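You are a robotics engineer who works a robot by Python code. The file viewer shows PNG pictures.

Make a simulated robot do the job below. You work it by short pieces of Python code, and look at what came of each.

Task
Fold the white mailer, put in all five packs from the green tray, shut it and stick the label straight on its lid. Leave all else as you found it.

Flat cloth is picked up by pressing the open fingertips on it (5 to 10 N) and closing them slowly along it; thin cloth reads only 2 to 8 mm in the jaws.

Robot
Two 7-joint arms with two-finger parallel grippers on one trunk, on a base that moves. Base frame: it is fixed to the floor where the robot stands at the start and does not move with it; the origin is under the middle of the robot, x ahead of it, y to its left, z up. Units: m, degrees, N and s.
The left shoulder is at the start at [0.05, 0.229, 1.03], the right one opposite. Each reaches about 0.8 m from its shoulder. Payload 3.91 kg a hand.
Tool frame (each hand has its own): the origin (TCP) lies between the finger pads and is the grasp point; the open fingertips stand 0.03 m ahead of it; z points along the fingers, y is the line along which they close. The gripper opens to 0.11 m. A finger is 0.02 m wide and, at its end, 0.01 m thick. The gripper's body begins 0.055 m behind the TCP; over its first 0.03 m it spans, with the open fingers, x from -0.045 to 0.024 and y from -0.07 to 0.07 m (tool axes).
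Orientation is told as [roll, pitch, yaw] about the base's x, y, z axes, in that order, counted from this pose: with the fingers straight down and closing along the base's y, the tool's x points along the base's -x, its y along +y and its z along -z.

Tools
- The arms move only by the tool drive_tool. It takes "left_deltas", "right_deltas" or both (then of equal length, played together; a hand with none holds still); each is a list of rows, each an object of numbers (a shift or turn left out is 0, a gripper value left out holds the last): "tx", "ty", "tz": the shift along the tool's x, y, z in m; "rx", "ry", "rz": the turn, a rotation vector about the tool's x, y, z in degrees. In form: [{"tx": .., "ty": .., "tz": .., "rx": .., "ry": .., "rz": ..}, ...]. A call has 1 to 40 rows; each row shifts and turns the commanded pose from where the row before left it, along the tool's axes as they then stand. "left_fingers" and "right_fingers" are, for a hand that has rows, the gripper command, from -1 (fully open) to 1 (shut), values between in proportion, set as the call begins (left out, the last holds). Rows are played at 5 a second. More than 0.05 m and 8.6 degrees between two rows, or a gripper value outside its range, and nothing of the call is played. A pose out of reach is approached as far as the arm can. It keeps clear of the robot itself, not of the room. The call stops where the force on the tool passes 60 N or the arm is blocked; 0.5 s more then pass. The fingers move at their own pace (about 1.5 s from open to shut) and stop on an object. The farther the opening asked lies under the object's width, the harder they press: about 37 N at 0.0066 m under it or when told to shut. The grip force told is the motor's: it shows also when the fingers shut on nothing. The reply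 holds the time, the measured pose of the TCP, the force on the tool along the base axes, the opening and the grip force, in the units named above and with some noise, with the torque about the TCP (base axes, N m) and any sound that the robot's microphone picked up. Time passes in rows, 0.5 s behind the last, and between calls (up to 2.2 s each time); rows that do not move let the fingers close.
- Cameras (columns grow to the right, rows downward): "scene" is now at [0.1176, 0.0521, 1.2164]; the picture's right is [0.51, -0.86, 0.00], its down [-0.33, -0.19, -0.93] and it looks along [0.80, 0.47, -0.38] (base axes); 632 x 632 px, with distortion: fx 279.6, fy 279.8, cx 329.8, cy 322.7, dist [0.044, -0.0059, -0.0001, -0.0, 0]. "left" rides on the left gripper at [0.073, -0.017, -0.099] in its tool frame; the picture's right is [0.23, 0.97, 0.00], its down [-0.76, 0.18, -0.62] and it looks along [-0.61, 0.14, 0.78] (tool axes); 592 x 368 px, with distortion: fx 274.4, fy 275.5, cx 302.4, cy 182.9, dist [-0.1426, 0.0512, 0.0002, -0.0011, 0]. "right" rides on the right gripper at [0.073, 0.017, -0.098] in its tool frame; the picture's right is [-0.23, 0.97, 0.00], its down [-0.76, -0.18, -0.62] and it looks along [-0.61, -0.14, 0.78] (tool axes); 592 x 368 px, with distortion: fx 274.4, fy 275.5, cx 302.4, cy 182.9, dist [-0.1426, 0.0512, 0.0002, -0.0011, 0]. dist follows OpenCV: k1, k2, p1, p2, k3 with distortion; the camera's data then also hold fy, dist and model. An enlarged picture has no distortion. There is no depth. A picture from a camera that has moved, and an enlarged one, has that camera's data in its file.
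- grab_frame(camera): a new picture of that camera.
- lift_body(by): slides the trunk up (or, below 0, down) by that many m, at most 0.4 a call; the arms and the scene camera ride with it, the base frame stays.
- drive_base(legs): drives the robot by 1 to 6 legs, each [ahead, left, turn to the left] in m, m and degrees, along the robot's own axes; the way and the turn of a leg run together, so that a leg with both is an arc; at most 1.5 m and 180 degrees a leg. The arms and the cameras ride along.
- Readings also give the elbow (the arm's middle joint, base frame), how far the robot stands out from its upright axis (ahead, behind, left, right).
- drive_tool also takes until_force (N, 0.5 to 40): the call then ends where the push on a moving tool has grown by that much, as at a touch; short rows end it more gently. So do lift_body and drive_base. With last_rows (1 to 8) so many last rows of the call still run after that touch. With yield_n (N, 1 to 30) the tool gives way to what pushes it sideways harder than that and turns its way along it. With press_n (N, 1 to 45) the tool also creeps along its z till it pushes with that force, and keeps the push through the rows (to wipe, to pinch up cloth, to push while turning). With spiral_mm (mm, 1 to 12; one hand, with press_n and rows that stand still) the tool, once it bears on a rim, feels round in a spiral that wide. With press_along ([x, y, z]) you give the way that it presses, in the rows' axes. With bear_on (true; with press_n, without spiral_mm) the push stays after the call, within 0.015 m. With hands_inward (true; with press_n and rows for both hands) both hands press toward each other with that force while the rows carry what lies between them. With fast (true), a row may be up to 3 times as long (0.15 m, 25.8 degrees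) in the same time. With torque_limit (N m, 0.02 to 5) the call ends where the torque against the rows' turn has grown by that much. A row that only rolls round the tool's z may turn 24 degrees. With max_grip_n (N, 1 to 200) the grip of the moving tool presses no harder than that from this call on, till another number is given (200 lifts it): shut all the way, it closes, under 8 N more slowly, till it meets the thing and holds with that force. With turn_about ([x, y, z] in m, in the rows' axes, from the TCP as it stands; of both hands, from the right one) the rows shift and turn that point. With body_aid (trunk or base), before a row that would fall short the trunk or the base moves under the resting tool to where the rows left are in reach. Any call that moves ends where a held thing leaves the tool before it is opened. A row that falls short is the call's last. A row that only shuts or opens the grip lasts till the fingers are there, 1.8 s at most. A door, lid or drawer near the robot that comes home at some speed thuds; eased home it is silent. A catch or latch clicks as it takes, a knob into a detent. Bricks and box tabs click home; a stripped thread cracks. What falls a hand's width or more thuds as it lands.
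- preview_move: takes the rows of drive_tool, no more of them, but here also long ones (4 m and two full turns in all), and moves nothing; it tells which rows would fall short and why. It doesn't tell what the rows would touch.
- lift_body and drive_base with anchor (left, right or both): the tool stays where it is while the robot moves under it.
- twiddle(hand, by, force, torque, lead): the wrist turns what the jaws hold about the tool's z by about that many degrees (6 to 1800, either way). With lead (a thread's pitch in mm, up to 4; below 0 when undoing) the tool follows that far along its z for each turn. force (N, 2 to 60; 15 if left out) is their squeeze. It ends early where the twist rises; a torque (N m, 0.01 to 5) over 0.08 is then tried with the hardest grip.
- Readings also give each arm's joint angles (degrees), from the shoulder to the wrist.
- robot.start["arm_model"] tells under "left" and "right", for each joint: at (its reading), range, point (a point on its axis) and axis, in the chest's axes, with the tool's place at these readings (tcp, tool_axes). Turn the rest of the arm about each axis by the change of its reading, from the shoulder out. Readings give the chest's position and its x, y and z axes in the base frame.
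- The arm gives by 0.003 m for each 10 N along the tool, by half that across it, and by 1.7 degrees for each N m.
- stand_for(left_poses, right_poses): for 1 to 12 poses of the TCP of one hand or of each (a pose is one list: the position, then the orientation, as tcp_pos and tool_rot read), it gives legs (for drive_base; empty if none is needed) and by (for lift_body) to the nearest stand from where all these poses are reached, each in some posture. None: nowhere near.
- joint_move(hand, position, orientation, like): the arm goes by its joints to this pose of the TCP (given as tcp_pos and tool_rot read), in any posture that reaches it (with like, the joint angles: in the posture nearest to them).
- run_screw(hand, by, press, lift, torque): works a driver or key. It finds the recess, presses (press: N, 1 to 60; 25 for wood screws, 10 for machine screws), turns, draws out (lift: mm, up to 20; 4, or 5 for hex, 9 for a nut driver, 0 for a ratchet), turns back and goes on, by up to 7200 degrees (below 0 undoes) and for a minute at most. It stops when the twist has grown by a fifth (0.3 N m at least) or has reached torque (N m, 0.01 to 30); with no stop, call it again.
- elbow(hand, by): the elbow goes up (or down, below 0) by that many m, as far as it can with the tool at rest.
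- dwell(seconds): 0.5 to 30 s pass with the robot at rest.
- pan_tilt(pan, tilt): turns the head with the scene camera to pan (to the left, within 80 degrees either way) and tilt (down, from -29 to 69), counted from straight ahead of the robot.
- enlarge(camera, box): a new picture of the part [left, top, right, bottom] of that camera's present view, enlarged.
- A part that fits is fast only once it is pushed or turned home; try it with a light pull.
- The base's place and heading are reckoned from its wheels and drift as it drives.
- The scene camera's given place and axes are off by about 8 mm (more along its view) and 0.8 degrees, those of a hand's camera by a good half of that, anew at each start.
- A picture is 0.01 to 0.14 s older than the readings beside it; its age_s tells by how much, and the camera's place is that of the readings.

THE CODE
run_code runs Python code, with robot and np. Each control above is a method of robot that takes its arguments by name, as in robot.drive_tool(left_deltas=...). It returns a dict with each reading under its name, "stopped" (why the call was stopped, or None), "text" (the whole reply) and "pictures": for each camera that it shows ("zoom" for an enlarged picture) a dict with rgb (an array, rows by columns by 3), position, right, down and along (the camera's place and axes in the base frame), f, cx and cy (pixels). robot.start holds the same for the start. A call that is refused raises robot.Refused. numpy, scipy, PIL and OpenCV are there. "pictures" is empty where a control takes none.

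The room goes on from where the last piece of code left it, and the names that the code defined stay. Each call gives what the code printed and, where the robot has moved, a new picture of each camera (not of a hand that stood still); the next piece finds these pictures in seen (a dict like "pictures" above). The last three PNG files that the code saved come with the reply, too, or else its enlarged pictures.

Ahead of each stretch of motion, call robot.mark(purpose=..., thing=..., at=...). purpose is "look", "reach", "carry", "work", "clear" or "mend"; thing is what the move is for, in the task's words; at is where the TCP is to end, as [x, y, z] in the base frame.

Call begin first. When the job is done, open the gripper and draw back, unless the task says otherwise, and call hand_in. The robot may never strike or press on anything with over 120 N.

Request:
begin()

```text
The code runs in /workdir/runs/start0.
t: 0.0
left_tcp_pos: [0.338, 0.3956, 1.0287]
left_tool_rot: [0.1, 0.0, 0.0]
left_contact_force: [0.1, 0.0, -0.1]
left_moment: [0.02, 0.01, -0.01]
left_finger_gap: 0.11
left_grip_force: 0.1
left_joint angles: [2.9, 116.5, 15.5, 110.0, 121.3, -96.8, 24.9]
left_elbow: [0.0613, 0.5072, 1.1722]
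right_tcp_pos: [0.4158, 0.0304, 1.0271]
right_tool_rot: [0.1, 0.0, 0.1]
right_contact_force: [0.7, 0.1, -0.5]
right_moment: [-0.02, 0.01, 0.02]
right_finger_gap: 0.1098
right_grip_force: 0.0
right_joint angles: [103.1, 6.0, -71.6, 82.5, -78.9, 110.8, -99.3]
right_elbow: [0.3512, -0.243, 1.1055]
trunk travel left (down, up): [-0.25, 0.253]
robot x, y, heading: [0.002, -0.001, 0.1]
stands out: [0.461, 0.295, 0.576, 0.306]
chest position: [-0.0007, -0.0008, 1.0309]
chest axes: [[1.0, 0.0, 0.0], [0.0, 1.0, 0.0], [0.0, 0.0, 1.0]]
head pan, tilt: [30.6, 22.2]
at 0 s; pictures: scene, right, left
```

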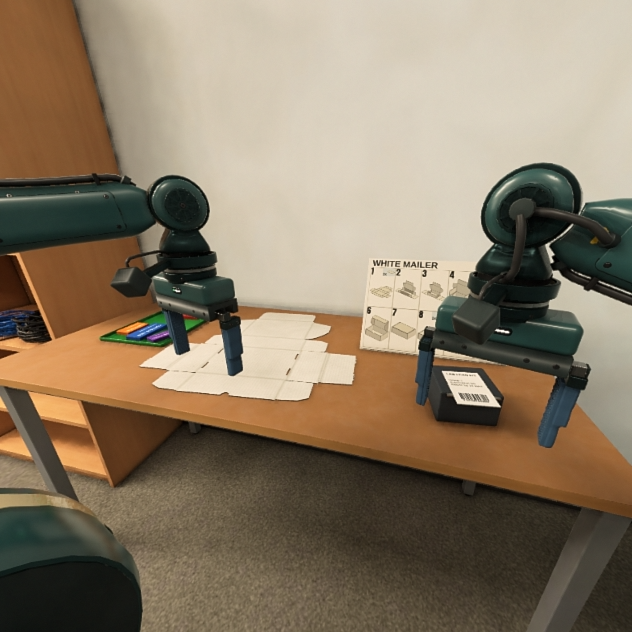

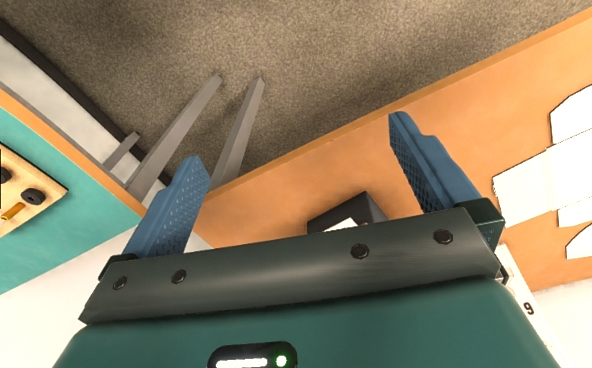

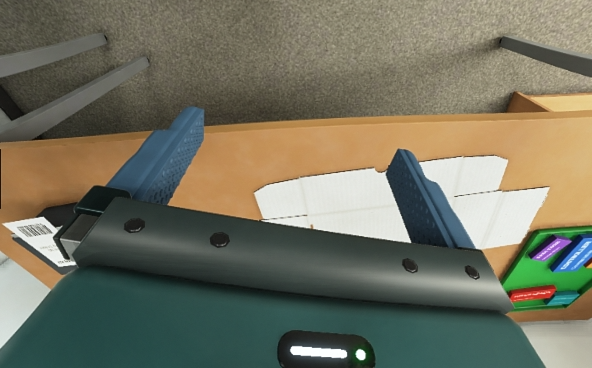

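```python
import json
print(robot.start.keys())
for k,v in robot.start['pictures'].items():
    print(k, {a:b for a,b in v.items() if a!='rgb'})
print(robot.start['arm_model'])
r1=robot.enlarge(camera='scene', box=[355,250,505,370])
r2=robot.enlarge(camera='scene', box=[90,280,370,420])
r3=robot.enlarge(camera='scene', box=[410,340,530,440])
print(r1['text'])
```

```text
dict_keys(['stopped', 'text', 't', 'left_tcp_pos', 'left_tool_rot', 'left_contact_force', 'left_moment', 'left_finger_gap', 'left_grip_force', 'left_joint angles', 'left_elbow', 'right_tcp_pos', 'right_tool_rot', 'right_contact_force', 'right_moment', 'right_finger_gap', 'right_grip_force', 'right_joint angles', 'right_elbow', 'trunk travel left (down, up)', 'robot x, y, heading', 'stands out', 'chest position', 'chest axes', 'head pan, tilt', 'pictures', 'arm_model'])
scene {'position': array([0.1176, 0.0521, 1.2164]), 'right': array([ 0.5083, -0.8612,  0.    ]), 'down': array([-0.326 , -0.1924, -0.9256]), 'along': array([ 0.7971,  0.4705, -0.3785]), 'f': 279.6, 'cx': 329.8, 'cy': 322.7, 'fy': 279.8, 'dist': array([ 0.044 , -0.0059, -0.0001, -0.    ,  0.    ]), 'model': 'radial', 'age_s': 0.035}
right {'position': array([0.3427, 0.0468, 1.1241]), 'right': array([2.260e-01, 9.742e-01, 6.000e-04]), 'down': array([ 0.7618, -0.1771,  0.6231]), 'along': array([ 0.6072, -0.1404, -0.782 ]), 'f': 274.4, 'cx': 302.4, 'cy': 182.9, 'fy': 275.5, 'dist': array([-0.1426,  0.0512,  0.0002, -0.0011,  0.    ]), 'model': 'radial', 'age_s': 0.031}
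left {'position': array([0.2656, 0.3763, 1.1268]), 'right': array([-2.260e-01,  9.742e-01, -2.000e-04]), 'down': array([0.7626, 0.177 , 0.6223]), 'along': array([ 0.6062,  0.1403, -0.7828]), 'f': 274.4, 'cx': 302.4, 'cy': 182.9, 'fy': 275.5, 'dist': array([-0.1426,  0.0512,  0.0002, -0.0011,  0.    ]), 'model': 'radial', 'age_s': 0.037}
{'left': {'at': [2.87, 116.48, 15.5, 109.98, 121.34, -96.75, 24.9], 'range': [[-66.0, 170.0], [-23.0, 147.0], [-147.0, 147.0], [2.0, 144.0], [-164.0, 164.0], [-115.0, 115.0], [-172.0, 172.0]], 'point': [[0.05, 0.1646, 0.0], [0.05, 0.229, 0.0], [0.0479, 0.3122, 0.0414], [0.0621, 0.5041, 0.1438], [0.1546, 0.48, 0.1654], [0.3384, 0.3948, 0.1894], [0.3384, 0.3948, 0.1344]], 'axis': [[0.0, -1.0, 0.0], [0.9987, 0.0, 0.0501], [0.0223, -0.8951, -0.4453], [0.3101, 0.4296, -0.8481], [-0.9009, 0.4179, -0.1177], [-0.4208, -0.9072, 0.0], [-0.0001, 0.0, 1.0]], 'slides': [False, False, False, False, False, False, False], 'tcp': [0.3384, 0.3948, -0.0006], 'tool_axes': [[-1.0, -0.0003, -0.0001], [-0.0003, 1.0, 0.0], [0.0001, 0.0, -1.0]]}, 'right': {'at': [103.08, 5.98, -71.64, 82.47, -78.9, 110.83, -99.33], 'range': [[-66.0, 170.0], [-23.0, 147.0], [-147.0, 147.0], [2.0, 144.0], [-164.0, 164.0], [-115.0, 115.0], [-172.0, 172.0]], 'point': [[0.05, -0.1646, 0.0], [0.05, -0.229, 0.0], [0.1401, -0.2387, 0.0209], [0.3508, -0.2424, 0.0764], [0.3845, -0.1584, 0.1141], [0.4155, 0.0297, 0.1867], [0.4155, 0.0297, 0.1317]], 'axis': [[0.0, -1.0, 0.0], [0.2263, 0.0, -0.9741], [0.9688, -0.1042, 0.2251], [-0.2468, -0.3132, 0.9171], [0.1518, 0.9222, 0.3558], [-0.9867, 0.1624, -0.0001], [0.0001, 0.0001, -1.0]], 'slides': [False, False, False, False, False, False, False], 'tcp': [0.4155, 0.0297, -0.0033], 'tool_axes': [[-1.0, 0.0004, -0.0001], [0.0004, 1.0, 0.0001], [0.0001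, 0.0001, -1.0]]}}
4.29 times; it has an f, cx and cy of its own
at 0 s; pictures: 002_zoom.png, 003_zoom.png, 004_zoom.png
```

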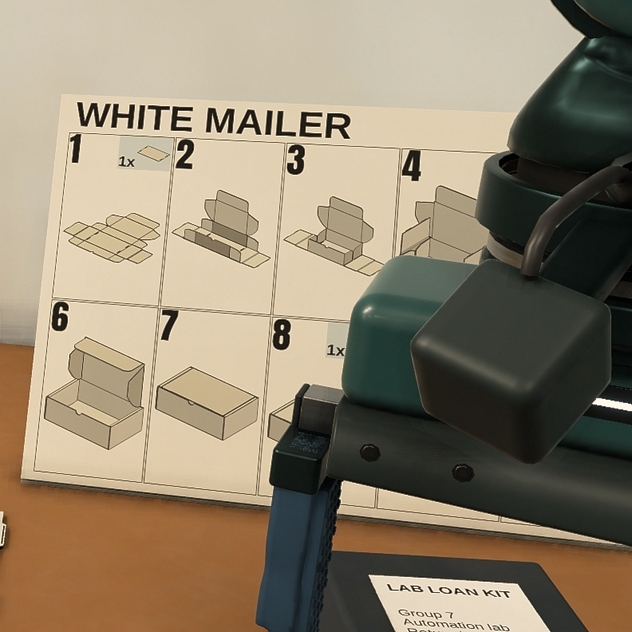

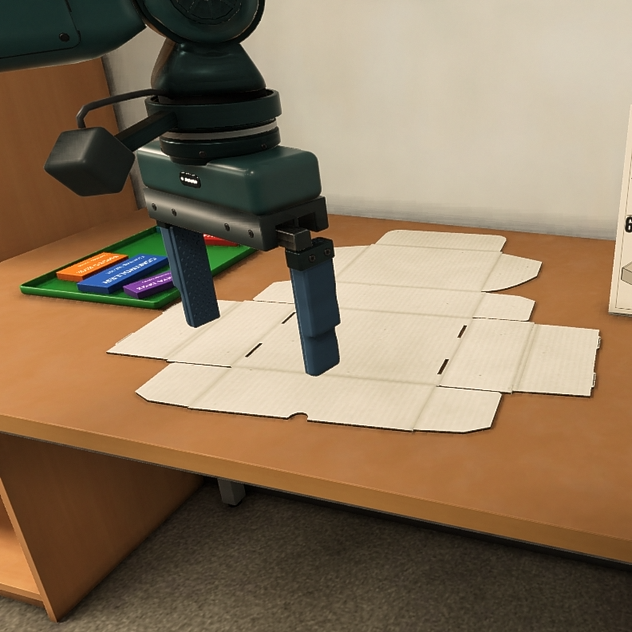

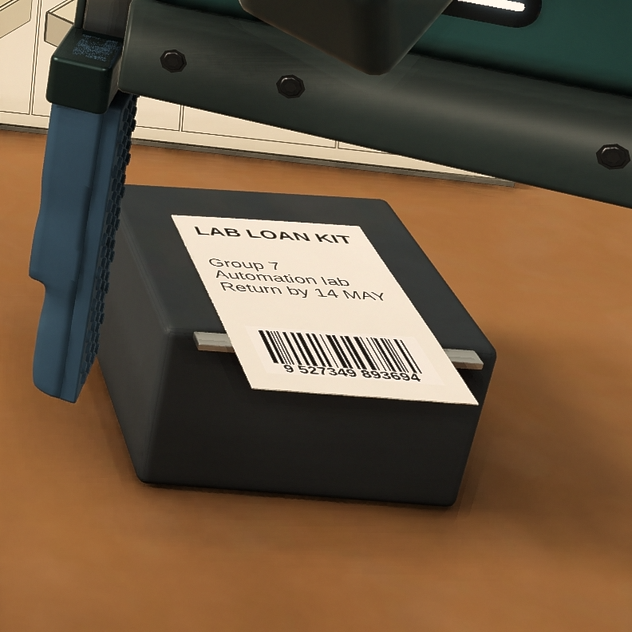

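```python
r1=robot.enlarge(camera='scene', box=[365,260,425,315])
r2=robot.enlarge(camera='scene', box=[412,262,475,320])
r3=robot.enlarge(camera='scene', box=[358,300,428,360])
print(r1['text'])
```

```text
10.60 times; it has an f, cx and cy of its own
at 0 s; pictures: 005_zoom.png, 006_zoom.png, 007_zoom.png
```

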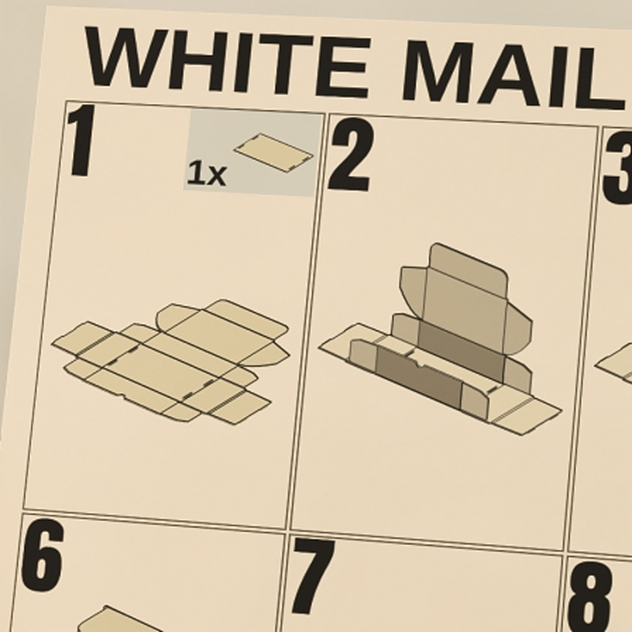

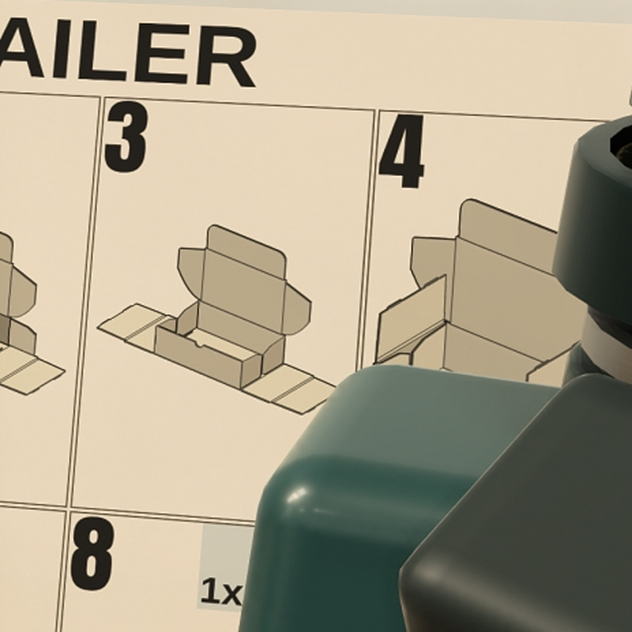

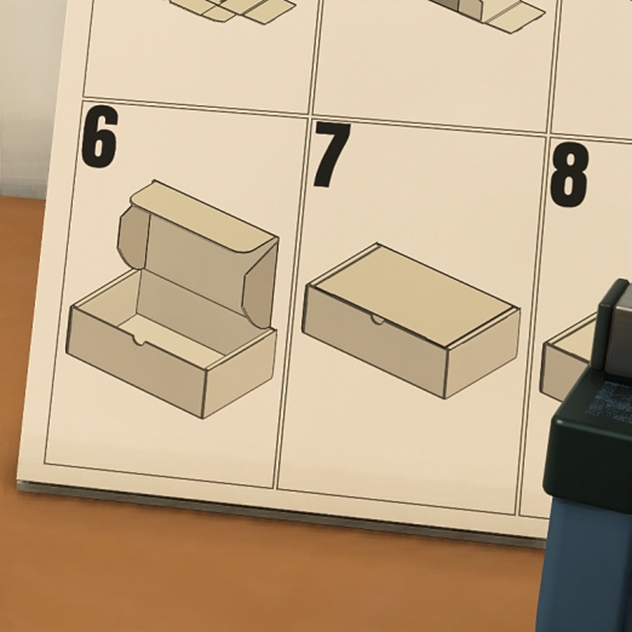

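```python
import cv2
from PIL import Image, ImageDraw
from scipy.spatial.transform import Rotation as Rot
np.set_printoptions(precision=4, suppress=True)
def Kof(p):
    return np.array([[p['f'],0,p['cx']],[0,p.get('fy',p['f']),p['cy']],[0,0,1.0]])
def dist(p):
    d=p.get('dist',None)
    return np.zeros(5) if d is None else np.array(d,float)
def Rof(p):
    return np.array([p['right'],p['down'],p['along']],float)
def ray(p,u,v):
    n=cv2.undistortPointsIter(np.array([[[u,v]]],float),Kof(p),dist(p),None,None,(3,100,1e-9))[0,0]
    d=Rof(p).T@np.array([n[0],n[1],1.0])
    return np.array(p['position'],float), d/np.linalg.norm(d)
def onz(p,u,v,z):
    o,d=ray(p,u,v); return o+d*(z-o[2])/d[2]
def proj(p,X):
    X=np.atleast_2d(np.array(X,float)); c=(X-np.array(p['position']))@Rof(p).T
    uv,_=cv2.projectPoints(c,np.zeros(3),np.zeros(3),Kof(p),dist(p))
    return uv[:,0,:]
def tri(obs):
    A=np.zeros((3,3));b=np.zeros(3);rs=[]
    for p,u,v in obs:
        o,d=ray(p,u,v);M=np.eye(3)-np.outer(d,d);A+=M;b+=M@o;rs.append((o,M))
    X=np.linalg.solve(A,b)
    return X,[float(np.linalg.norm(M@(X-o))) for o,M in rs]
def save(p,name,box=None,s=1):
    im=Image.fromarray(np.array(p['rgb']).astype(np.uint8))
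    if box: im=im.crop(box)
    if s!=1: im=im.resize((int(im.width*s),int(im.height*s)),Image.LANCZOS)
    im.save(name)
S0=robot.start['pictures']
zl=robot.enlarge(camera='left', box=[240,120,592,330])['pictures']['zoom']
zr=robot.enlarge(camera='right', box=[420,60,592,290])['pictures']['zoom']
zs=robot.enlarge(camera='scene', box=[130,295,365,415])['pictures']['zoom']
print({a:b for a,b in zl.items() if a!='rgb'}, zl['rgb'].shape)
```

```text
{'position': array([0.2656, 0.3763, 1.1268]), 'right': array([-0.226 ,  0.9742, -0.0002]), 'down': array([0.7626, 0.177 , 0.6223]), 'along': array([ 0.6062,  0.1403, -0.7828]), 'f': 418.7, 'cx': 99.3, 'cy': 116.1, 'age_s': 0.037} (373, 592, 3)
at 0 s; pictures: 008_zoom.png, 009_zoom.png, 010_zoom.png
```

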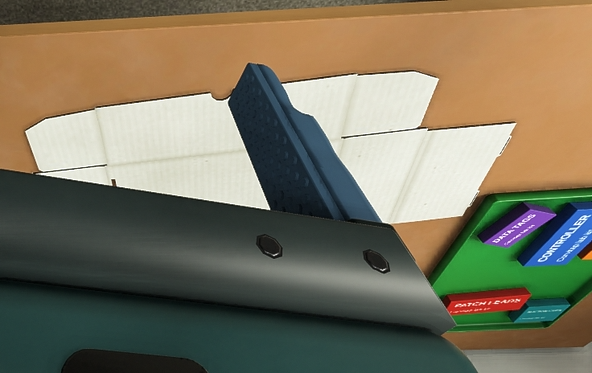

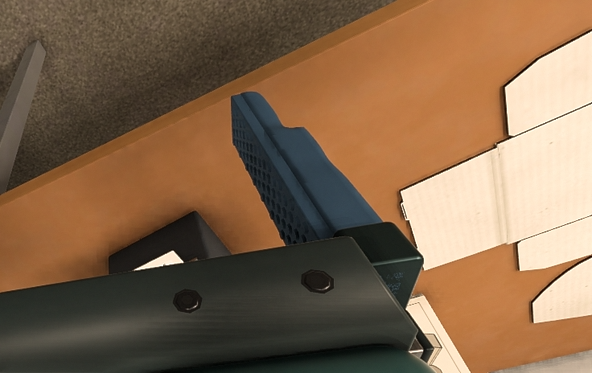

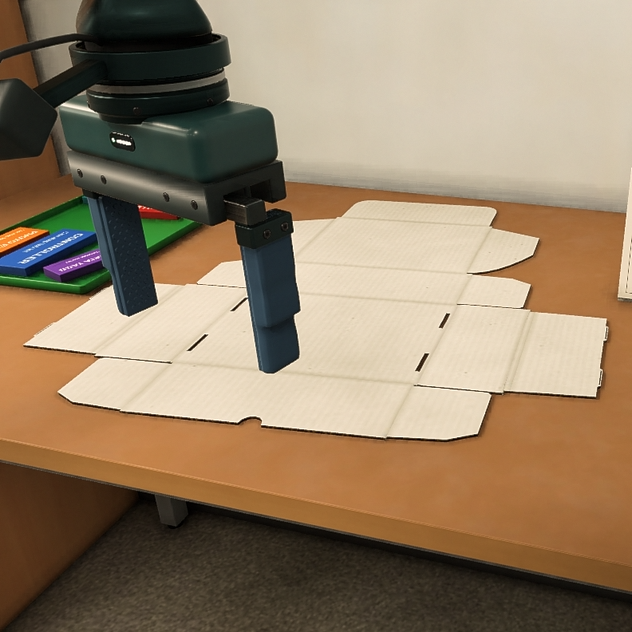

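```python
pts={'FRa':[(zs,490,393),(zl,36,171),(zr,509,136)],
'FRb':[(zs,478,434),(zl,25,131),(zr,503,87)],
'FRc':[(zs,443,440),(zl,46,119),(zr,538,58)],
'FLb':[(zs,57,391),(zl,439,78)],
'FLc':[(zs,75,403),(zl,416,70)],
'SLf':[(zs,24,346),(zl,516,122)],
'SRf':[(zs,597,397),(zr,400,191)],
'SRb':[(zs,606,318),(zr,423,269)],
'BRa':[(zs,531,283),(zr,519,270)],
}
for k,o in pts.items(): print(k,*tri(o))
```

```text
FRa [0.6141 0.3855 0.7972] [0.0116334284468766, 0.001639268810403531, 0.010253133033639972]
FRb [0.5628 0.3657 0.7921] [0.010762903139280048, 0.0011760238044701142, 0.009733206029947976]
FRc [0.5407 0.3852 0.7927] [0.011645471539668568, 0.0014339394852572107, 0.010495056661954532]
FLb [0.3886 0.6936 0.8353] [0.0003891449575190606, 0.0003891449575190688]
FLc [0.3912 0.6776 0.8266] [0.0020015791857334385, 0.0020015791857335074]
SLf [0.4118 0.789  0.8392] [0.0007373235311984455, 0.000737323531198294]
SRf [0.6771 0.3091 0.7826] [0.009288337116133707, 0.00928833711613357]
SRb [0.8421 0.3797 0.7683] [0.010283010950220186, 0.01028301095022]
BRa [0.8687 0.5003 0.7723] [0.010111564073629616, 0.01011156407362927]
at 0 s; pictures: none, as the robot has not moved
```

```python
R0=np.array([[-1,0,0],[0,1,0],[0,0,-1.0]]).T
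def Rtool(rot): return Rot.from_euler('xyz',rot,degrees=True).as_matrix()@R0
def tipcorners(r,h):
    R=Rtool(r[h+'_tool_rot']);P=np.array(r[h+'_tcp_pos']);g=r[h+'_finger_gap']/2
    out=[]
    for s in (1,-1):
        for (x,y) in [(-.01,g),(.01,g),(.01,g+.01),(-.01,g+.01)]:
            out.append(P+R@np.array([x,s*y,.03]))
    return np.array(out)
def overlay(p,X,name,s=1,col=(255,0,0),lines=None):
    im=Image.fromarray(np.array(p['rgb']).astype(np.uint8))
    if s!=1: im=im.resize((int(im.width*s),int(im.height*s)),Image.LANCZOS)
    d=ImageDraw.Draw(im)
    uv=(proj(p,X)+0.5)*s-0.5
    for u,v in uv: d.ellipse([u-2,v-2,u+2,v+2],outline=col)
    if lines:
        for a,b in lines: d.line([tuple(uv[a]),tuple(uv[b])],fill=col)
    im.save(name)
za=robot.enlarge(camera='scene', box=[160,295,260,395])['pictures']['zoom']
zb=robot.enlarge(camera='scene', box=[405,320,585,460])['pictures']['zoom']
L4=[(0,1),(1,2),(2,3),(3,0),(4,5),(5,6),(6,7),(7,4)]
overlay(za,tipcorners(robot.start,'left'),'a.png',lines=L4)
overlay(zb,tipcorners(robot.start,'right'),'b.png',lines=L4)
overlay(S0['left'],tipcorners(robot.start,'left'),'c.png',s=2,lines=L4)
```

```text
at 0 s; pictures: a.png, b.png, c.png
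```

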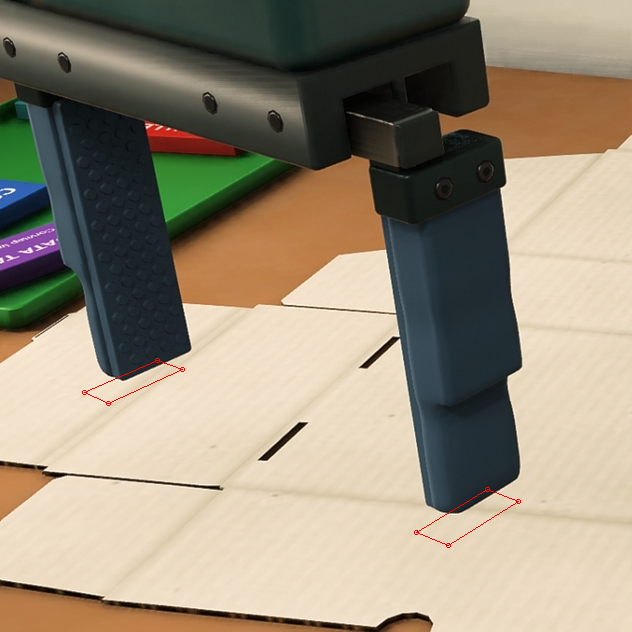

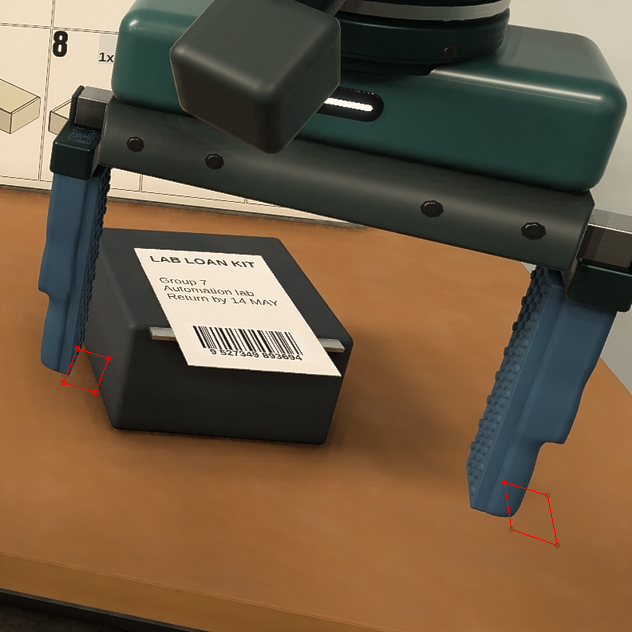

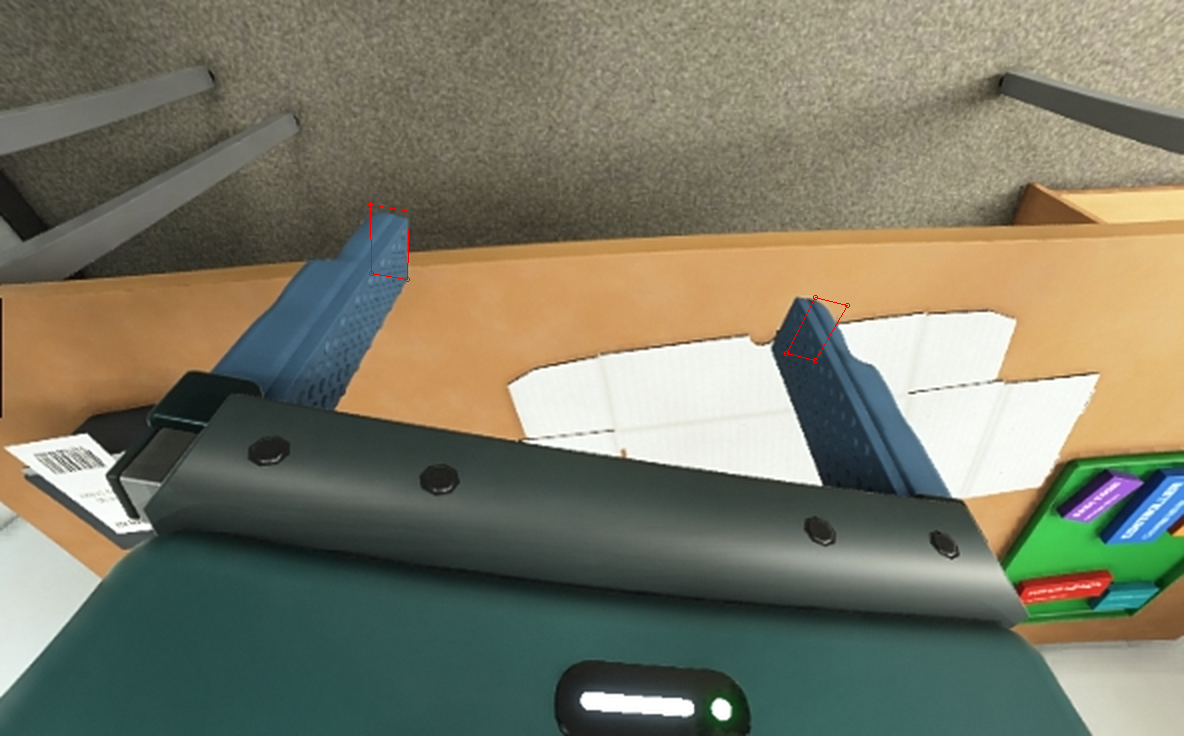

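```python
ps=S0['scene'];pl=S0['left'];pr=S0['right']
for z in (0.78,0.80,0.82):
    print('z',z)
    print(' table edge scene',[onz(ps,u,v,z)[:2] for u,v in [(5,378),(250,421),(420,460),(625,503)]])
    print(' table edge left',[onz(pl,u,v,z)[:2] for u,v in [(30,146),(300,125),(580,117)]])
    print(' table edge right',[onz(pr,u,v,z)[:2] for u,v in [(215,192),(380,114),(585,15)]])
    print(' FRc',onz(zs,443,440,z)[:2],onz(zl,46,119,z)[:2],onz(zr,538,58,z)[:2])
    print(' FLc',onz(zs,75,403,z)[:2],onz(zl,416,70,z)[:2])
    print(' tuck',onz(zs,356,201,z)[:2],onz(zs,495,208,z)[:2])
    print(' tray',onz(ps,100,339,z)[:2],onz(ps,163,346,z)[:2],'label',onz(ps,467,424,z)[:2])
```

```text
z 0.78
 table edge scene [array([0.2525, 1.1484]), array([0.4536, 0.455 ]), array([0.5406, 0.1067]), array([ 0.6284, -0.1848])]
 table edge left [array([ 0.5592, -0.0017]), array([0.4351, 0.4121]), array([0.3197, 0.8119])]
 table edge right [array([ 0.5957, -0.1615]), array([0.5175, 0.1149]), array([0.4434, 0.359 ])]
 FRc [0.5613 0.4107] [0.5508 0.3841] [0.5438 0.3829]
 FLc [0.4258 0.7512] [0.4087 0.7256]
 tuck [0.988  0.9102] [1.0773 0.6947]
 tray [0.4935 1.2157] [0.5703 0.9748] label [0.6882 0.0432]
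z 0.8
 table edge scene [array([0.2463, 1.0981]), array([0.4382, 0.4366]), array([0.5212, 0.1042]), array([ 0.6049, -0.1739])]
 table edge left [array([0.5423, 0.0201]), array([0.4253, 0.41  ]), array([0.3166, 0.7868])]
 table edge right [array([ 0.581 , -0.1494]), array([0.5073, 0.111 ]), array([0.4375, 0.3409])]
 FRc [0.5409 0.3943] [0.5344 0.3837] [0.5321 0.3634]
 FLc [0.4116 0.7191] [0.4004 0.7055]
 tuck [0.9481 0.8709] [1.0334 0.6653]
 tray [0.4763 1.1624] [0.5496 0.9326] label [0.662  0.0436]
z 0.82
 table edge scene [array([0.2402, 1.0479]), array([0.4228, 0.4181]), array([0.5018, 0.1017]), array([ 0.5815, -0.163 ])]
 table edge left [array([0.5254, 0.0419]), array([0.4155, 0.408 ]), array([0.3134, 0.7617])]
 table edge right [array([ 0.5663, -0.1373]), array([0.4971, 0.107 ]), array([0.4317, 0.3227])]
 FRc [0.5206 0.3778] [0.5179 0.3832] [0.5204 0.3439]
 FLc [0.3975 0.6871] [0.3922 0.6853]
 tuck [0.9082 0.8316] [0.9894 0.6358]
 tray [0.459 1.109] [0.5288 0.8903] label [0.6359 0.044 ]
at 0 s; pictures: none, as the robot has not moved
```

```python
from scipy.spatial.transform import Slerp
ST={'r':robot.start}
LOG=[]
def upd(r):
    ST['r']=r; LOG.append(r); return r
def pose(h,r=None):
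    r=r or ST['r']; return np.array(r[h+'_tcp_pos'],float),Rtool(r[h+'_tool_rot'])
def rot_of(R): return Rot.from_matrix(R@R0.T).as_euler('xyz',degrees=True)
def brief(r):
    print('t',r['t'],'stopped:',r['stopped'])
    for h in('left','right'):
        if h+'_tcp_pos' in r: print(' ',h,np.array(r[h+'_tcp_pos']),r[h+'_tool_rot'],'F',r[h+'_contact_force'],'gap',r[h+'_finger_gap'],'g',r[h+'_grip_force'],'q',r[h+'_joint angles'])
    for l in r['text'].split('\n'):
        if not l.startswith(('left_','right_','t:','trunk travel','robot x','stands out','chest','head pan')): print('  >',l)
def rows_from(poses):
    rows=[]
    for (p0,Ra),(p1,Rb) in zip(poses[:-1],poses[1:]):
        t=Ra.T@(p1-p0); rv=Rot.from_matrix(Ra.T@Rb).as_rotvec(degrees=True)
        rows.append(dict(tx=float(t[0]),ty=float(t[1]),tz=float(t[2]),rx=float(rv[0]),ry=float(rv[1]),rz=float(rv[2])))
    return rows
def interp(a,b,step=0.035,astep=7.5,n=None):
    (p0,Ra),(p1,Rb)=a,b
    rv=Rot.from_matrix(Ra.T@Rb).as_rotvec()
    if n is None: n=max(1,int(np.ceil(max(np.linalg.norm(p1-p0)/step,np.degrees(np.linalg.norm(rv))/astep))))
    return [(p0+(p1-p0)*k/n,Ra@Rot.from_rotvec(rv*k/n).as_matrix()) for k in range(1,n+1)]
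def path(start,wps,step=0.035,astep=7.5):
    out=[start]
    for w in wps: out+=interp(out[-1],w,step,astep)
    return out
def leg_for(dx,dy,dth):
    th=np.radians(dth)
    if abs(th)<1e-6: return [dx,dy,0]
    M=np.array([[np.sin(th),-(1-np.cos(th))],[1-np.cos(th),np.sin(th)]])/th
    a=np.linalg.solve(M,[dx,dy]); return [float(a[0]),float(a[1]),float(dth)]
p,R=pose('right')
P=path((p,R),[(np.array([0.34,-0.33,1.04]),R)])
print(robot.preview_move(right_deltas=rows_from(P)))
tgt=np.array([0.465,0.545])-0.315*np.array([np.cos(np.radians(22)),np.sin(np.radians(22))])
print(tgt,leg_for(*tgt,22))
```

```text
{'stopped': None, 'text': 'every row is in reach', 'every row is in reach': '', 'pictures': {}}
[0.1729 0.427 ] [0.25278500876393517, 0.3885382399005328, 22.0]
at 0 s; pictures: scene
```

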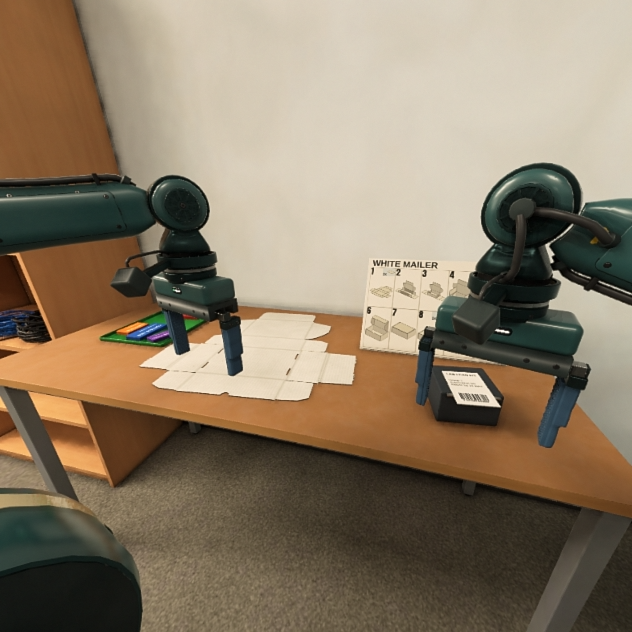

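```python
robot.mark(purpose='reach',thing='white mailer',at=[0.547,0.611,1.027])
r=upd(robot.drive_base(legs=[leg_for(*tgt,22)]))
brief(r); print(r['robot x, y, heading'],r['stands out'],r['chest position'])
r=upd(robot.pan_tilt(pan=0,tilt=42))
print(r['head pan, tilt'])
```

```text
t 3.8 stopped: None
  left [0.3411 0.924  1.0298] [-0.1, 0.0, 22.1] F [-0.4, 0.6, 0.3] gap 0.11 g 0.2 q [2.9, 116.5, 15.5, 110.0, 121.4, -96.8, 24.9]
  right [0.5491 0.6148 1.0262] [-0.1, 0.0, 21.9] F [0.9, 0.4, -0.5] gap 0.1098 g 0.1 q [103.1, 6.0, -71.7, 82.4, -78.9, 110.9, -99.3]
[0.172, 0.4349, 22.0] [0.461, 0.295, 0.576, 0.305] [0.1747, 0.4318, 1.0299]
[-0.1, 42.0]
at 5 s; pictures: scene, right, left
```

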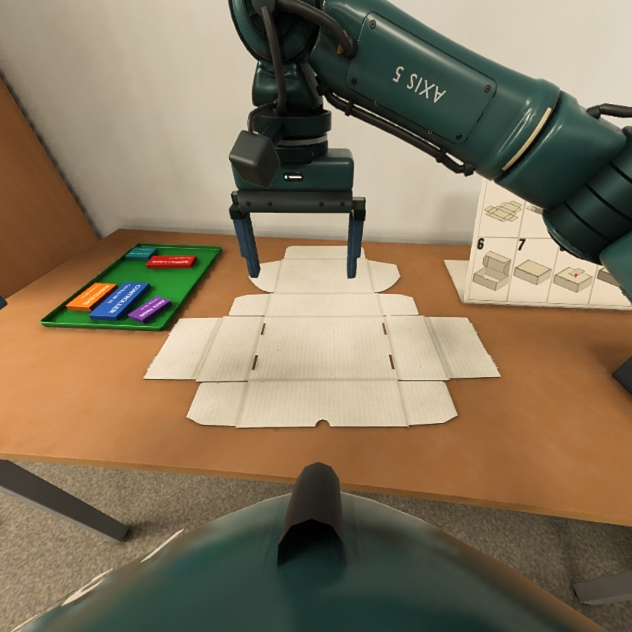

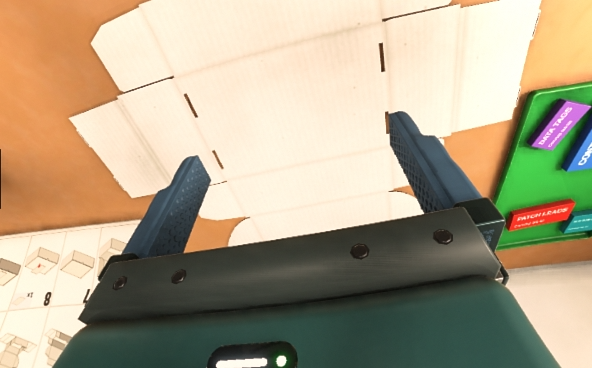

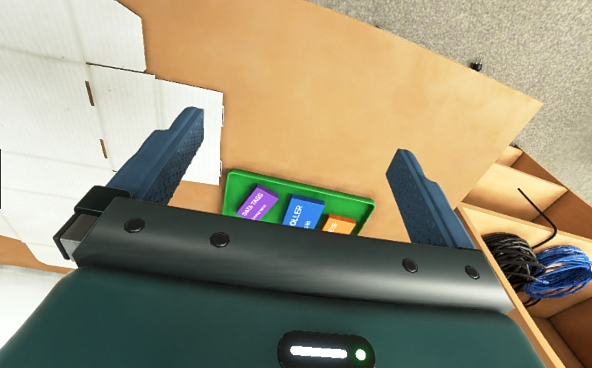

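```python
S1=dict(seen); R1=ST['r']
def zoom(cam,box,name=None,flip=False):
    z=robot.enlarge(camera=cam,box=[int(b) for b in box])['pictures']['zoom']
    if name:
        im=Image.fromarray(np.array(z['rgb']).astype(np.uint8))
        if flip: im=im.rotate(180)
        im.save(name)
    return z
z1=zoom('scene',[470,170,632,315],'a.png')
z2=zoom('right',[0,222,125,368],'b.png',True)
z3=zoom('scene',[35,235,230,345],'c.png')
```

```text
at 5 s; pictures: a.png, b.png, c.png
```

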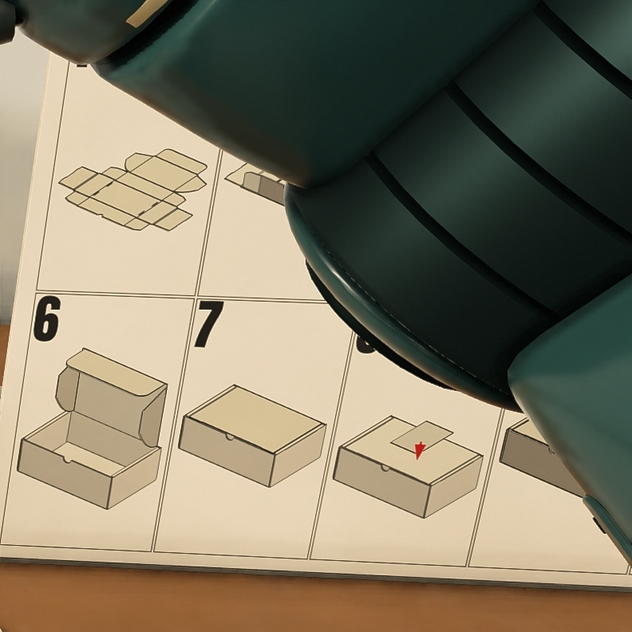

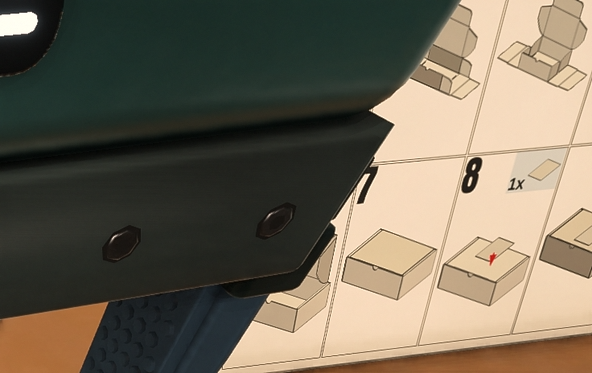

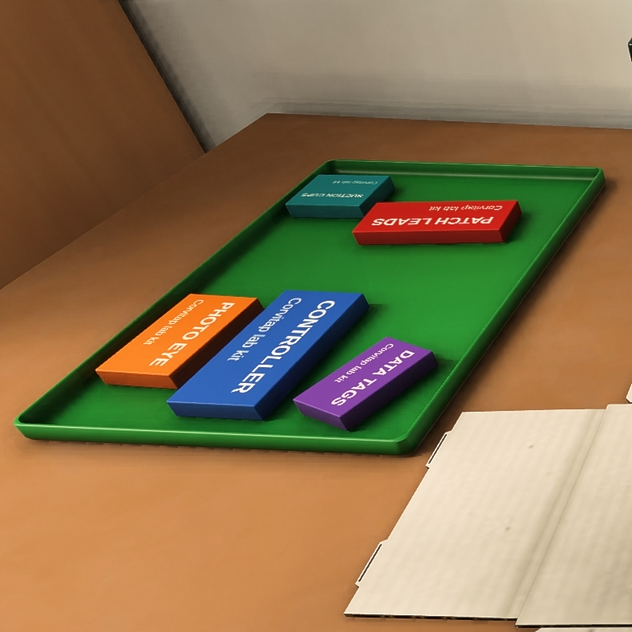

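```python
z4=zoom('scene',[138,280,298,440],'a.png')
z5=zoom('scene',[350,280,510,440],'b.png')
z6=zoom('scene',[220,190,430,350],'c.png')
```

```text
at 5 s; pictures: a.png, b.png, c.png
```

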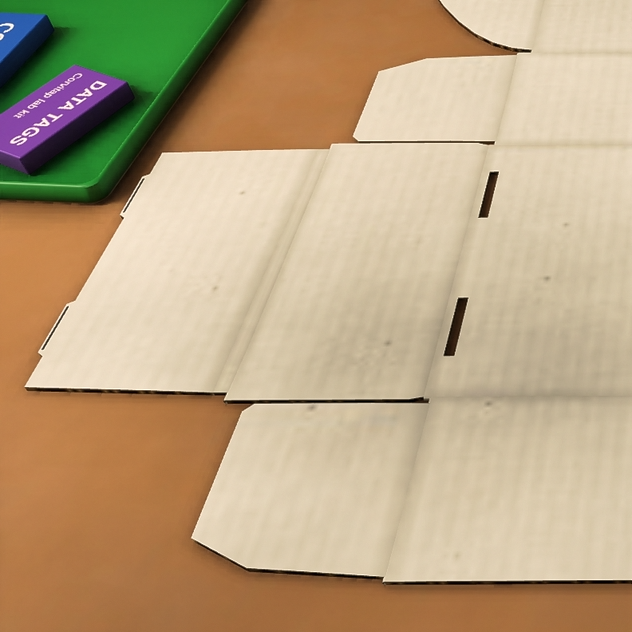

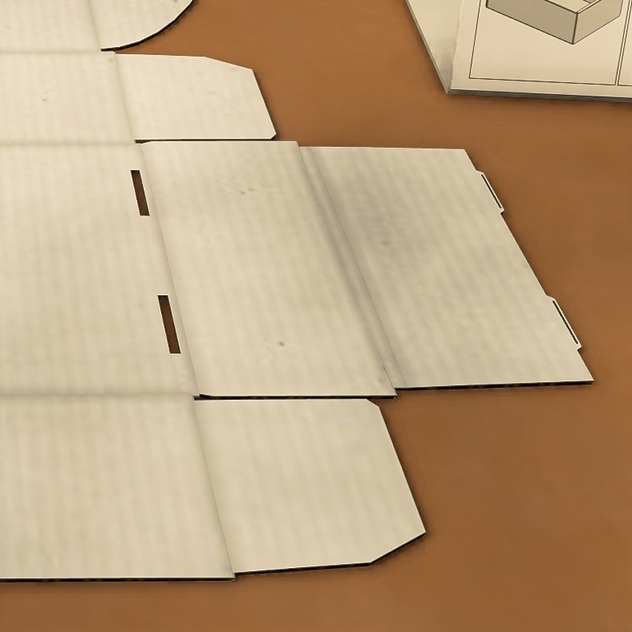

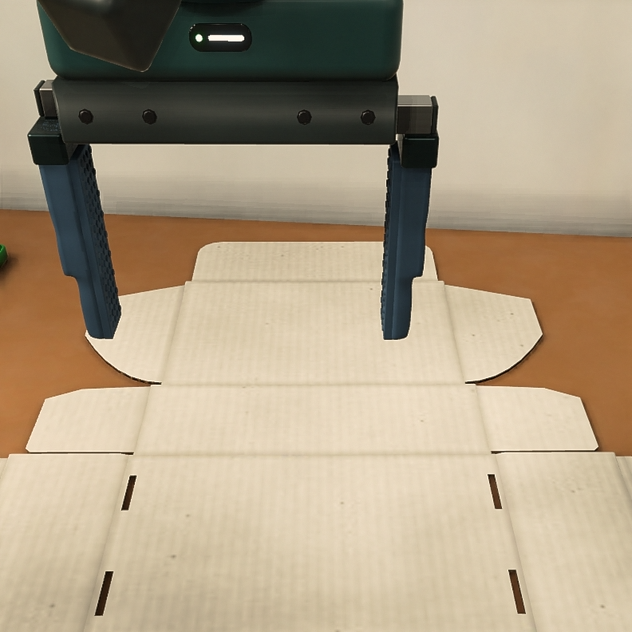

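```python
z7=zoom('right',[55,0,255,200],'a.png')
z8=zoom('right',[350,0,560,145],'b.png')
z9=zoom('left',[50,0,250,200],'c.png')
print(z7['rgb'].shape,z8['rgb'].shape,z9['rgb'].shape)
```

```text
(373, 592, 3) (373, 592, 3) (373, 592, 3)
at 5 s; pictures: a.png, b.png, c.png
```

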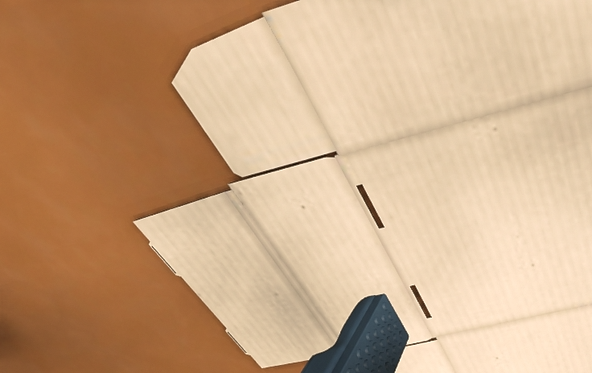

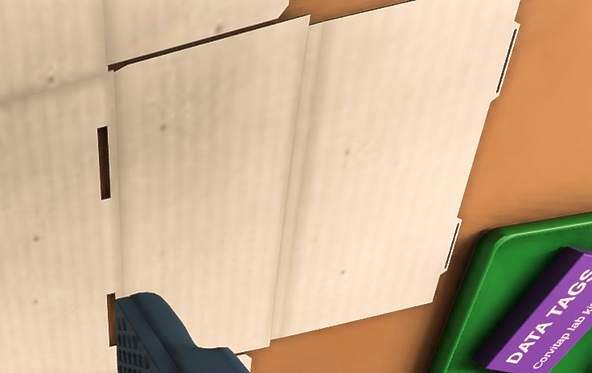

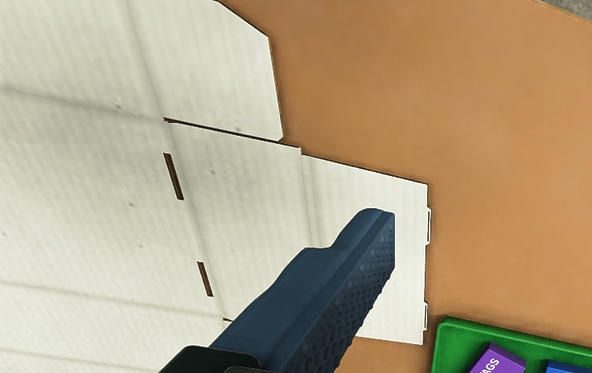

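```python
fr1=zoom('right',[150,130,260,200]);fr2=zoom('right',[350,95,460,165])
fl1=zoom('left',[130,90,240,160]);fl2=zoom('left',[350,135,460,205])
fs1=zoom('scene',[225,225,285,285]);fs2=zoom('scene',[325,225,385,285])
def side(ps,name,Xs=None):
    ims=[]
    for i,p in enumerate(ps):
        im=Image.fromarray(np.array(p['rgb']).astype(np.uint8))
        if Xs is not None:
            d=ImageDraw.Draw(im)
            for u,v in proj(p,Xs[i]): d.ellipse([u-2,v-2,u+2,v+2],outline=(255,0,0))
        ims.append(im)
    W=sum(i.width for i in ims);Hh=max(i.height for i in ims)
    o=Image.new('RGB',(W,Hh));x=0
    for i in ims: o.paste(i,(x,0));x+=i.width
    o.save(name)
tr=tipcorners(R1,'right');tl=tipcorners(R1,'left')
side([fr1,fr2],'a.png',[tr,tr]);side([fl1,fl2],'b.png',[tl,tl]);side([fs1,fs2],'c.png',[tr,tr])
```

```text
at 5 s; pictures: a.png, b.png, c.png
```

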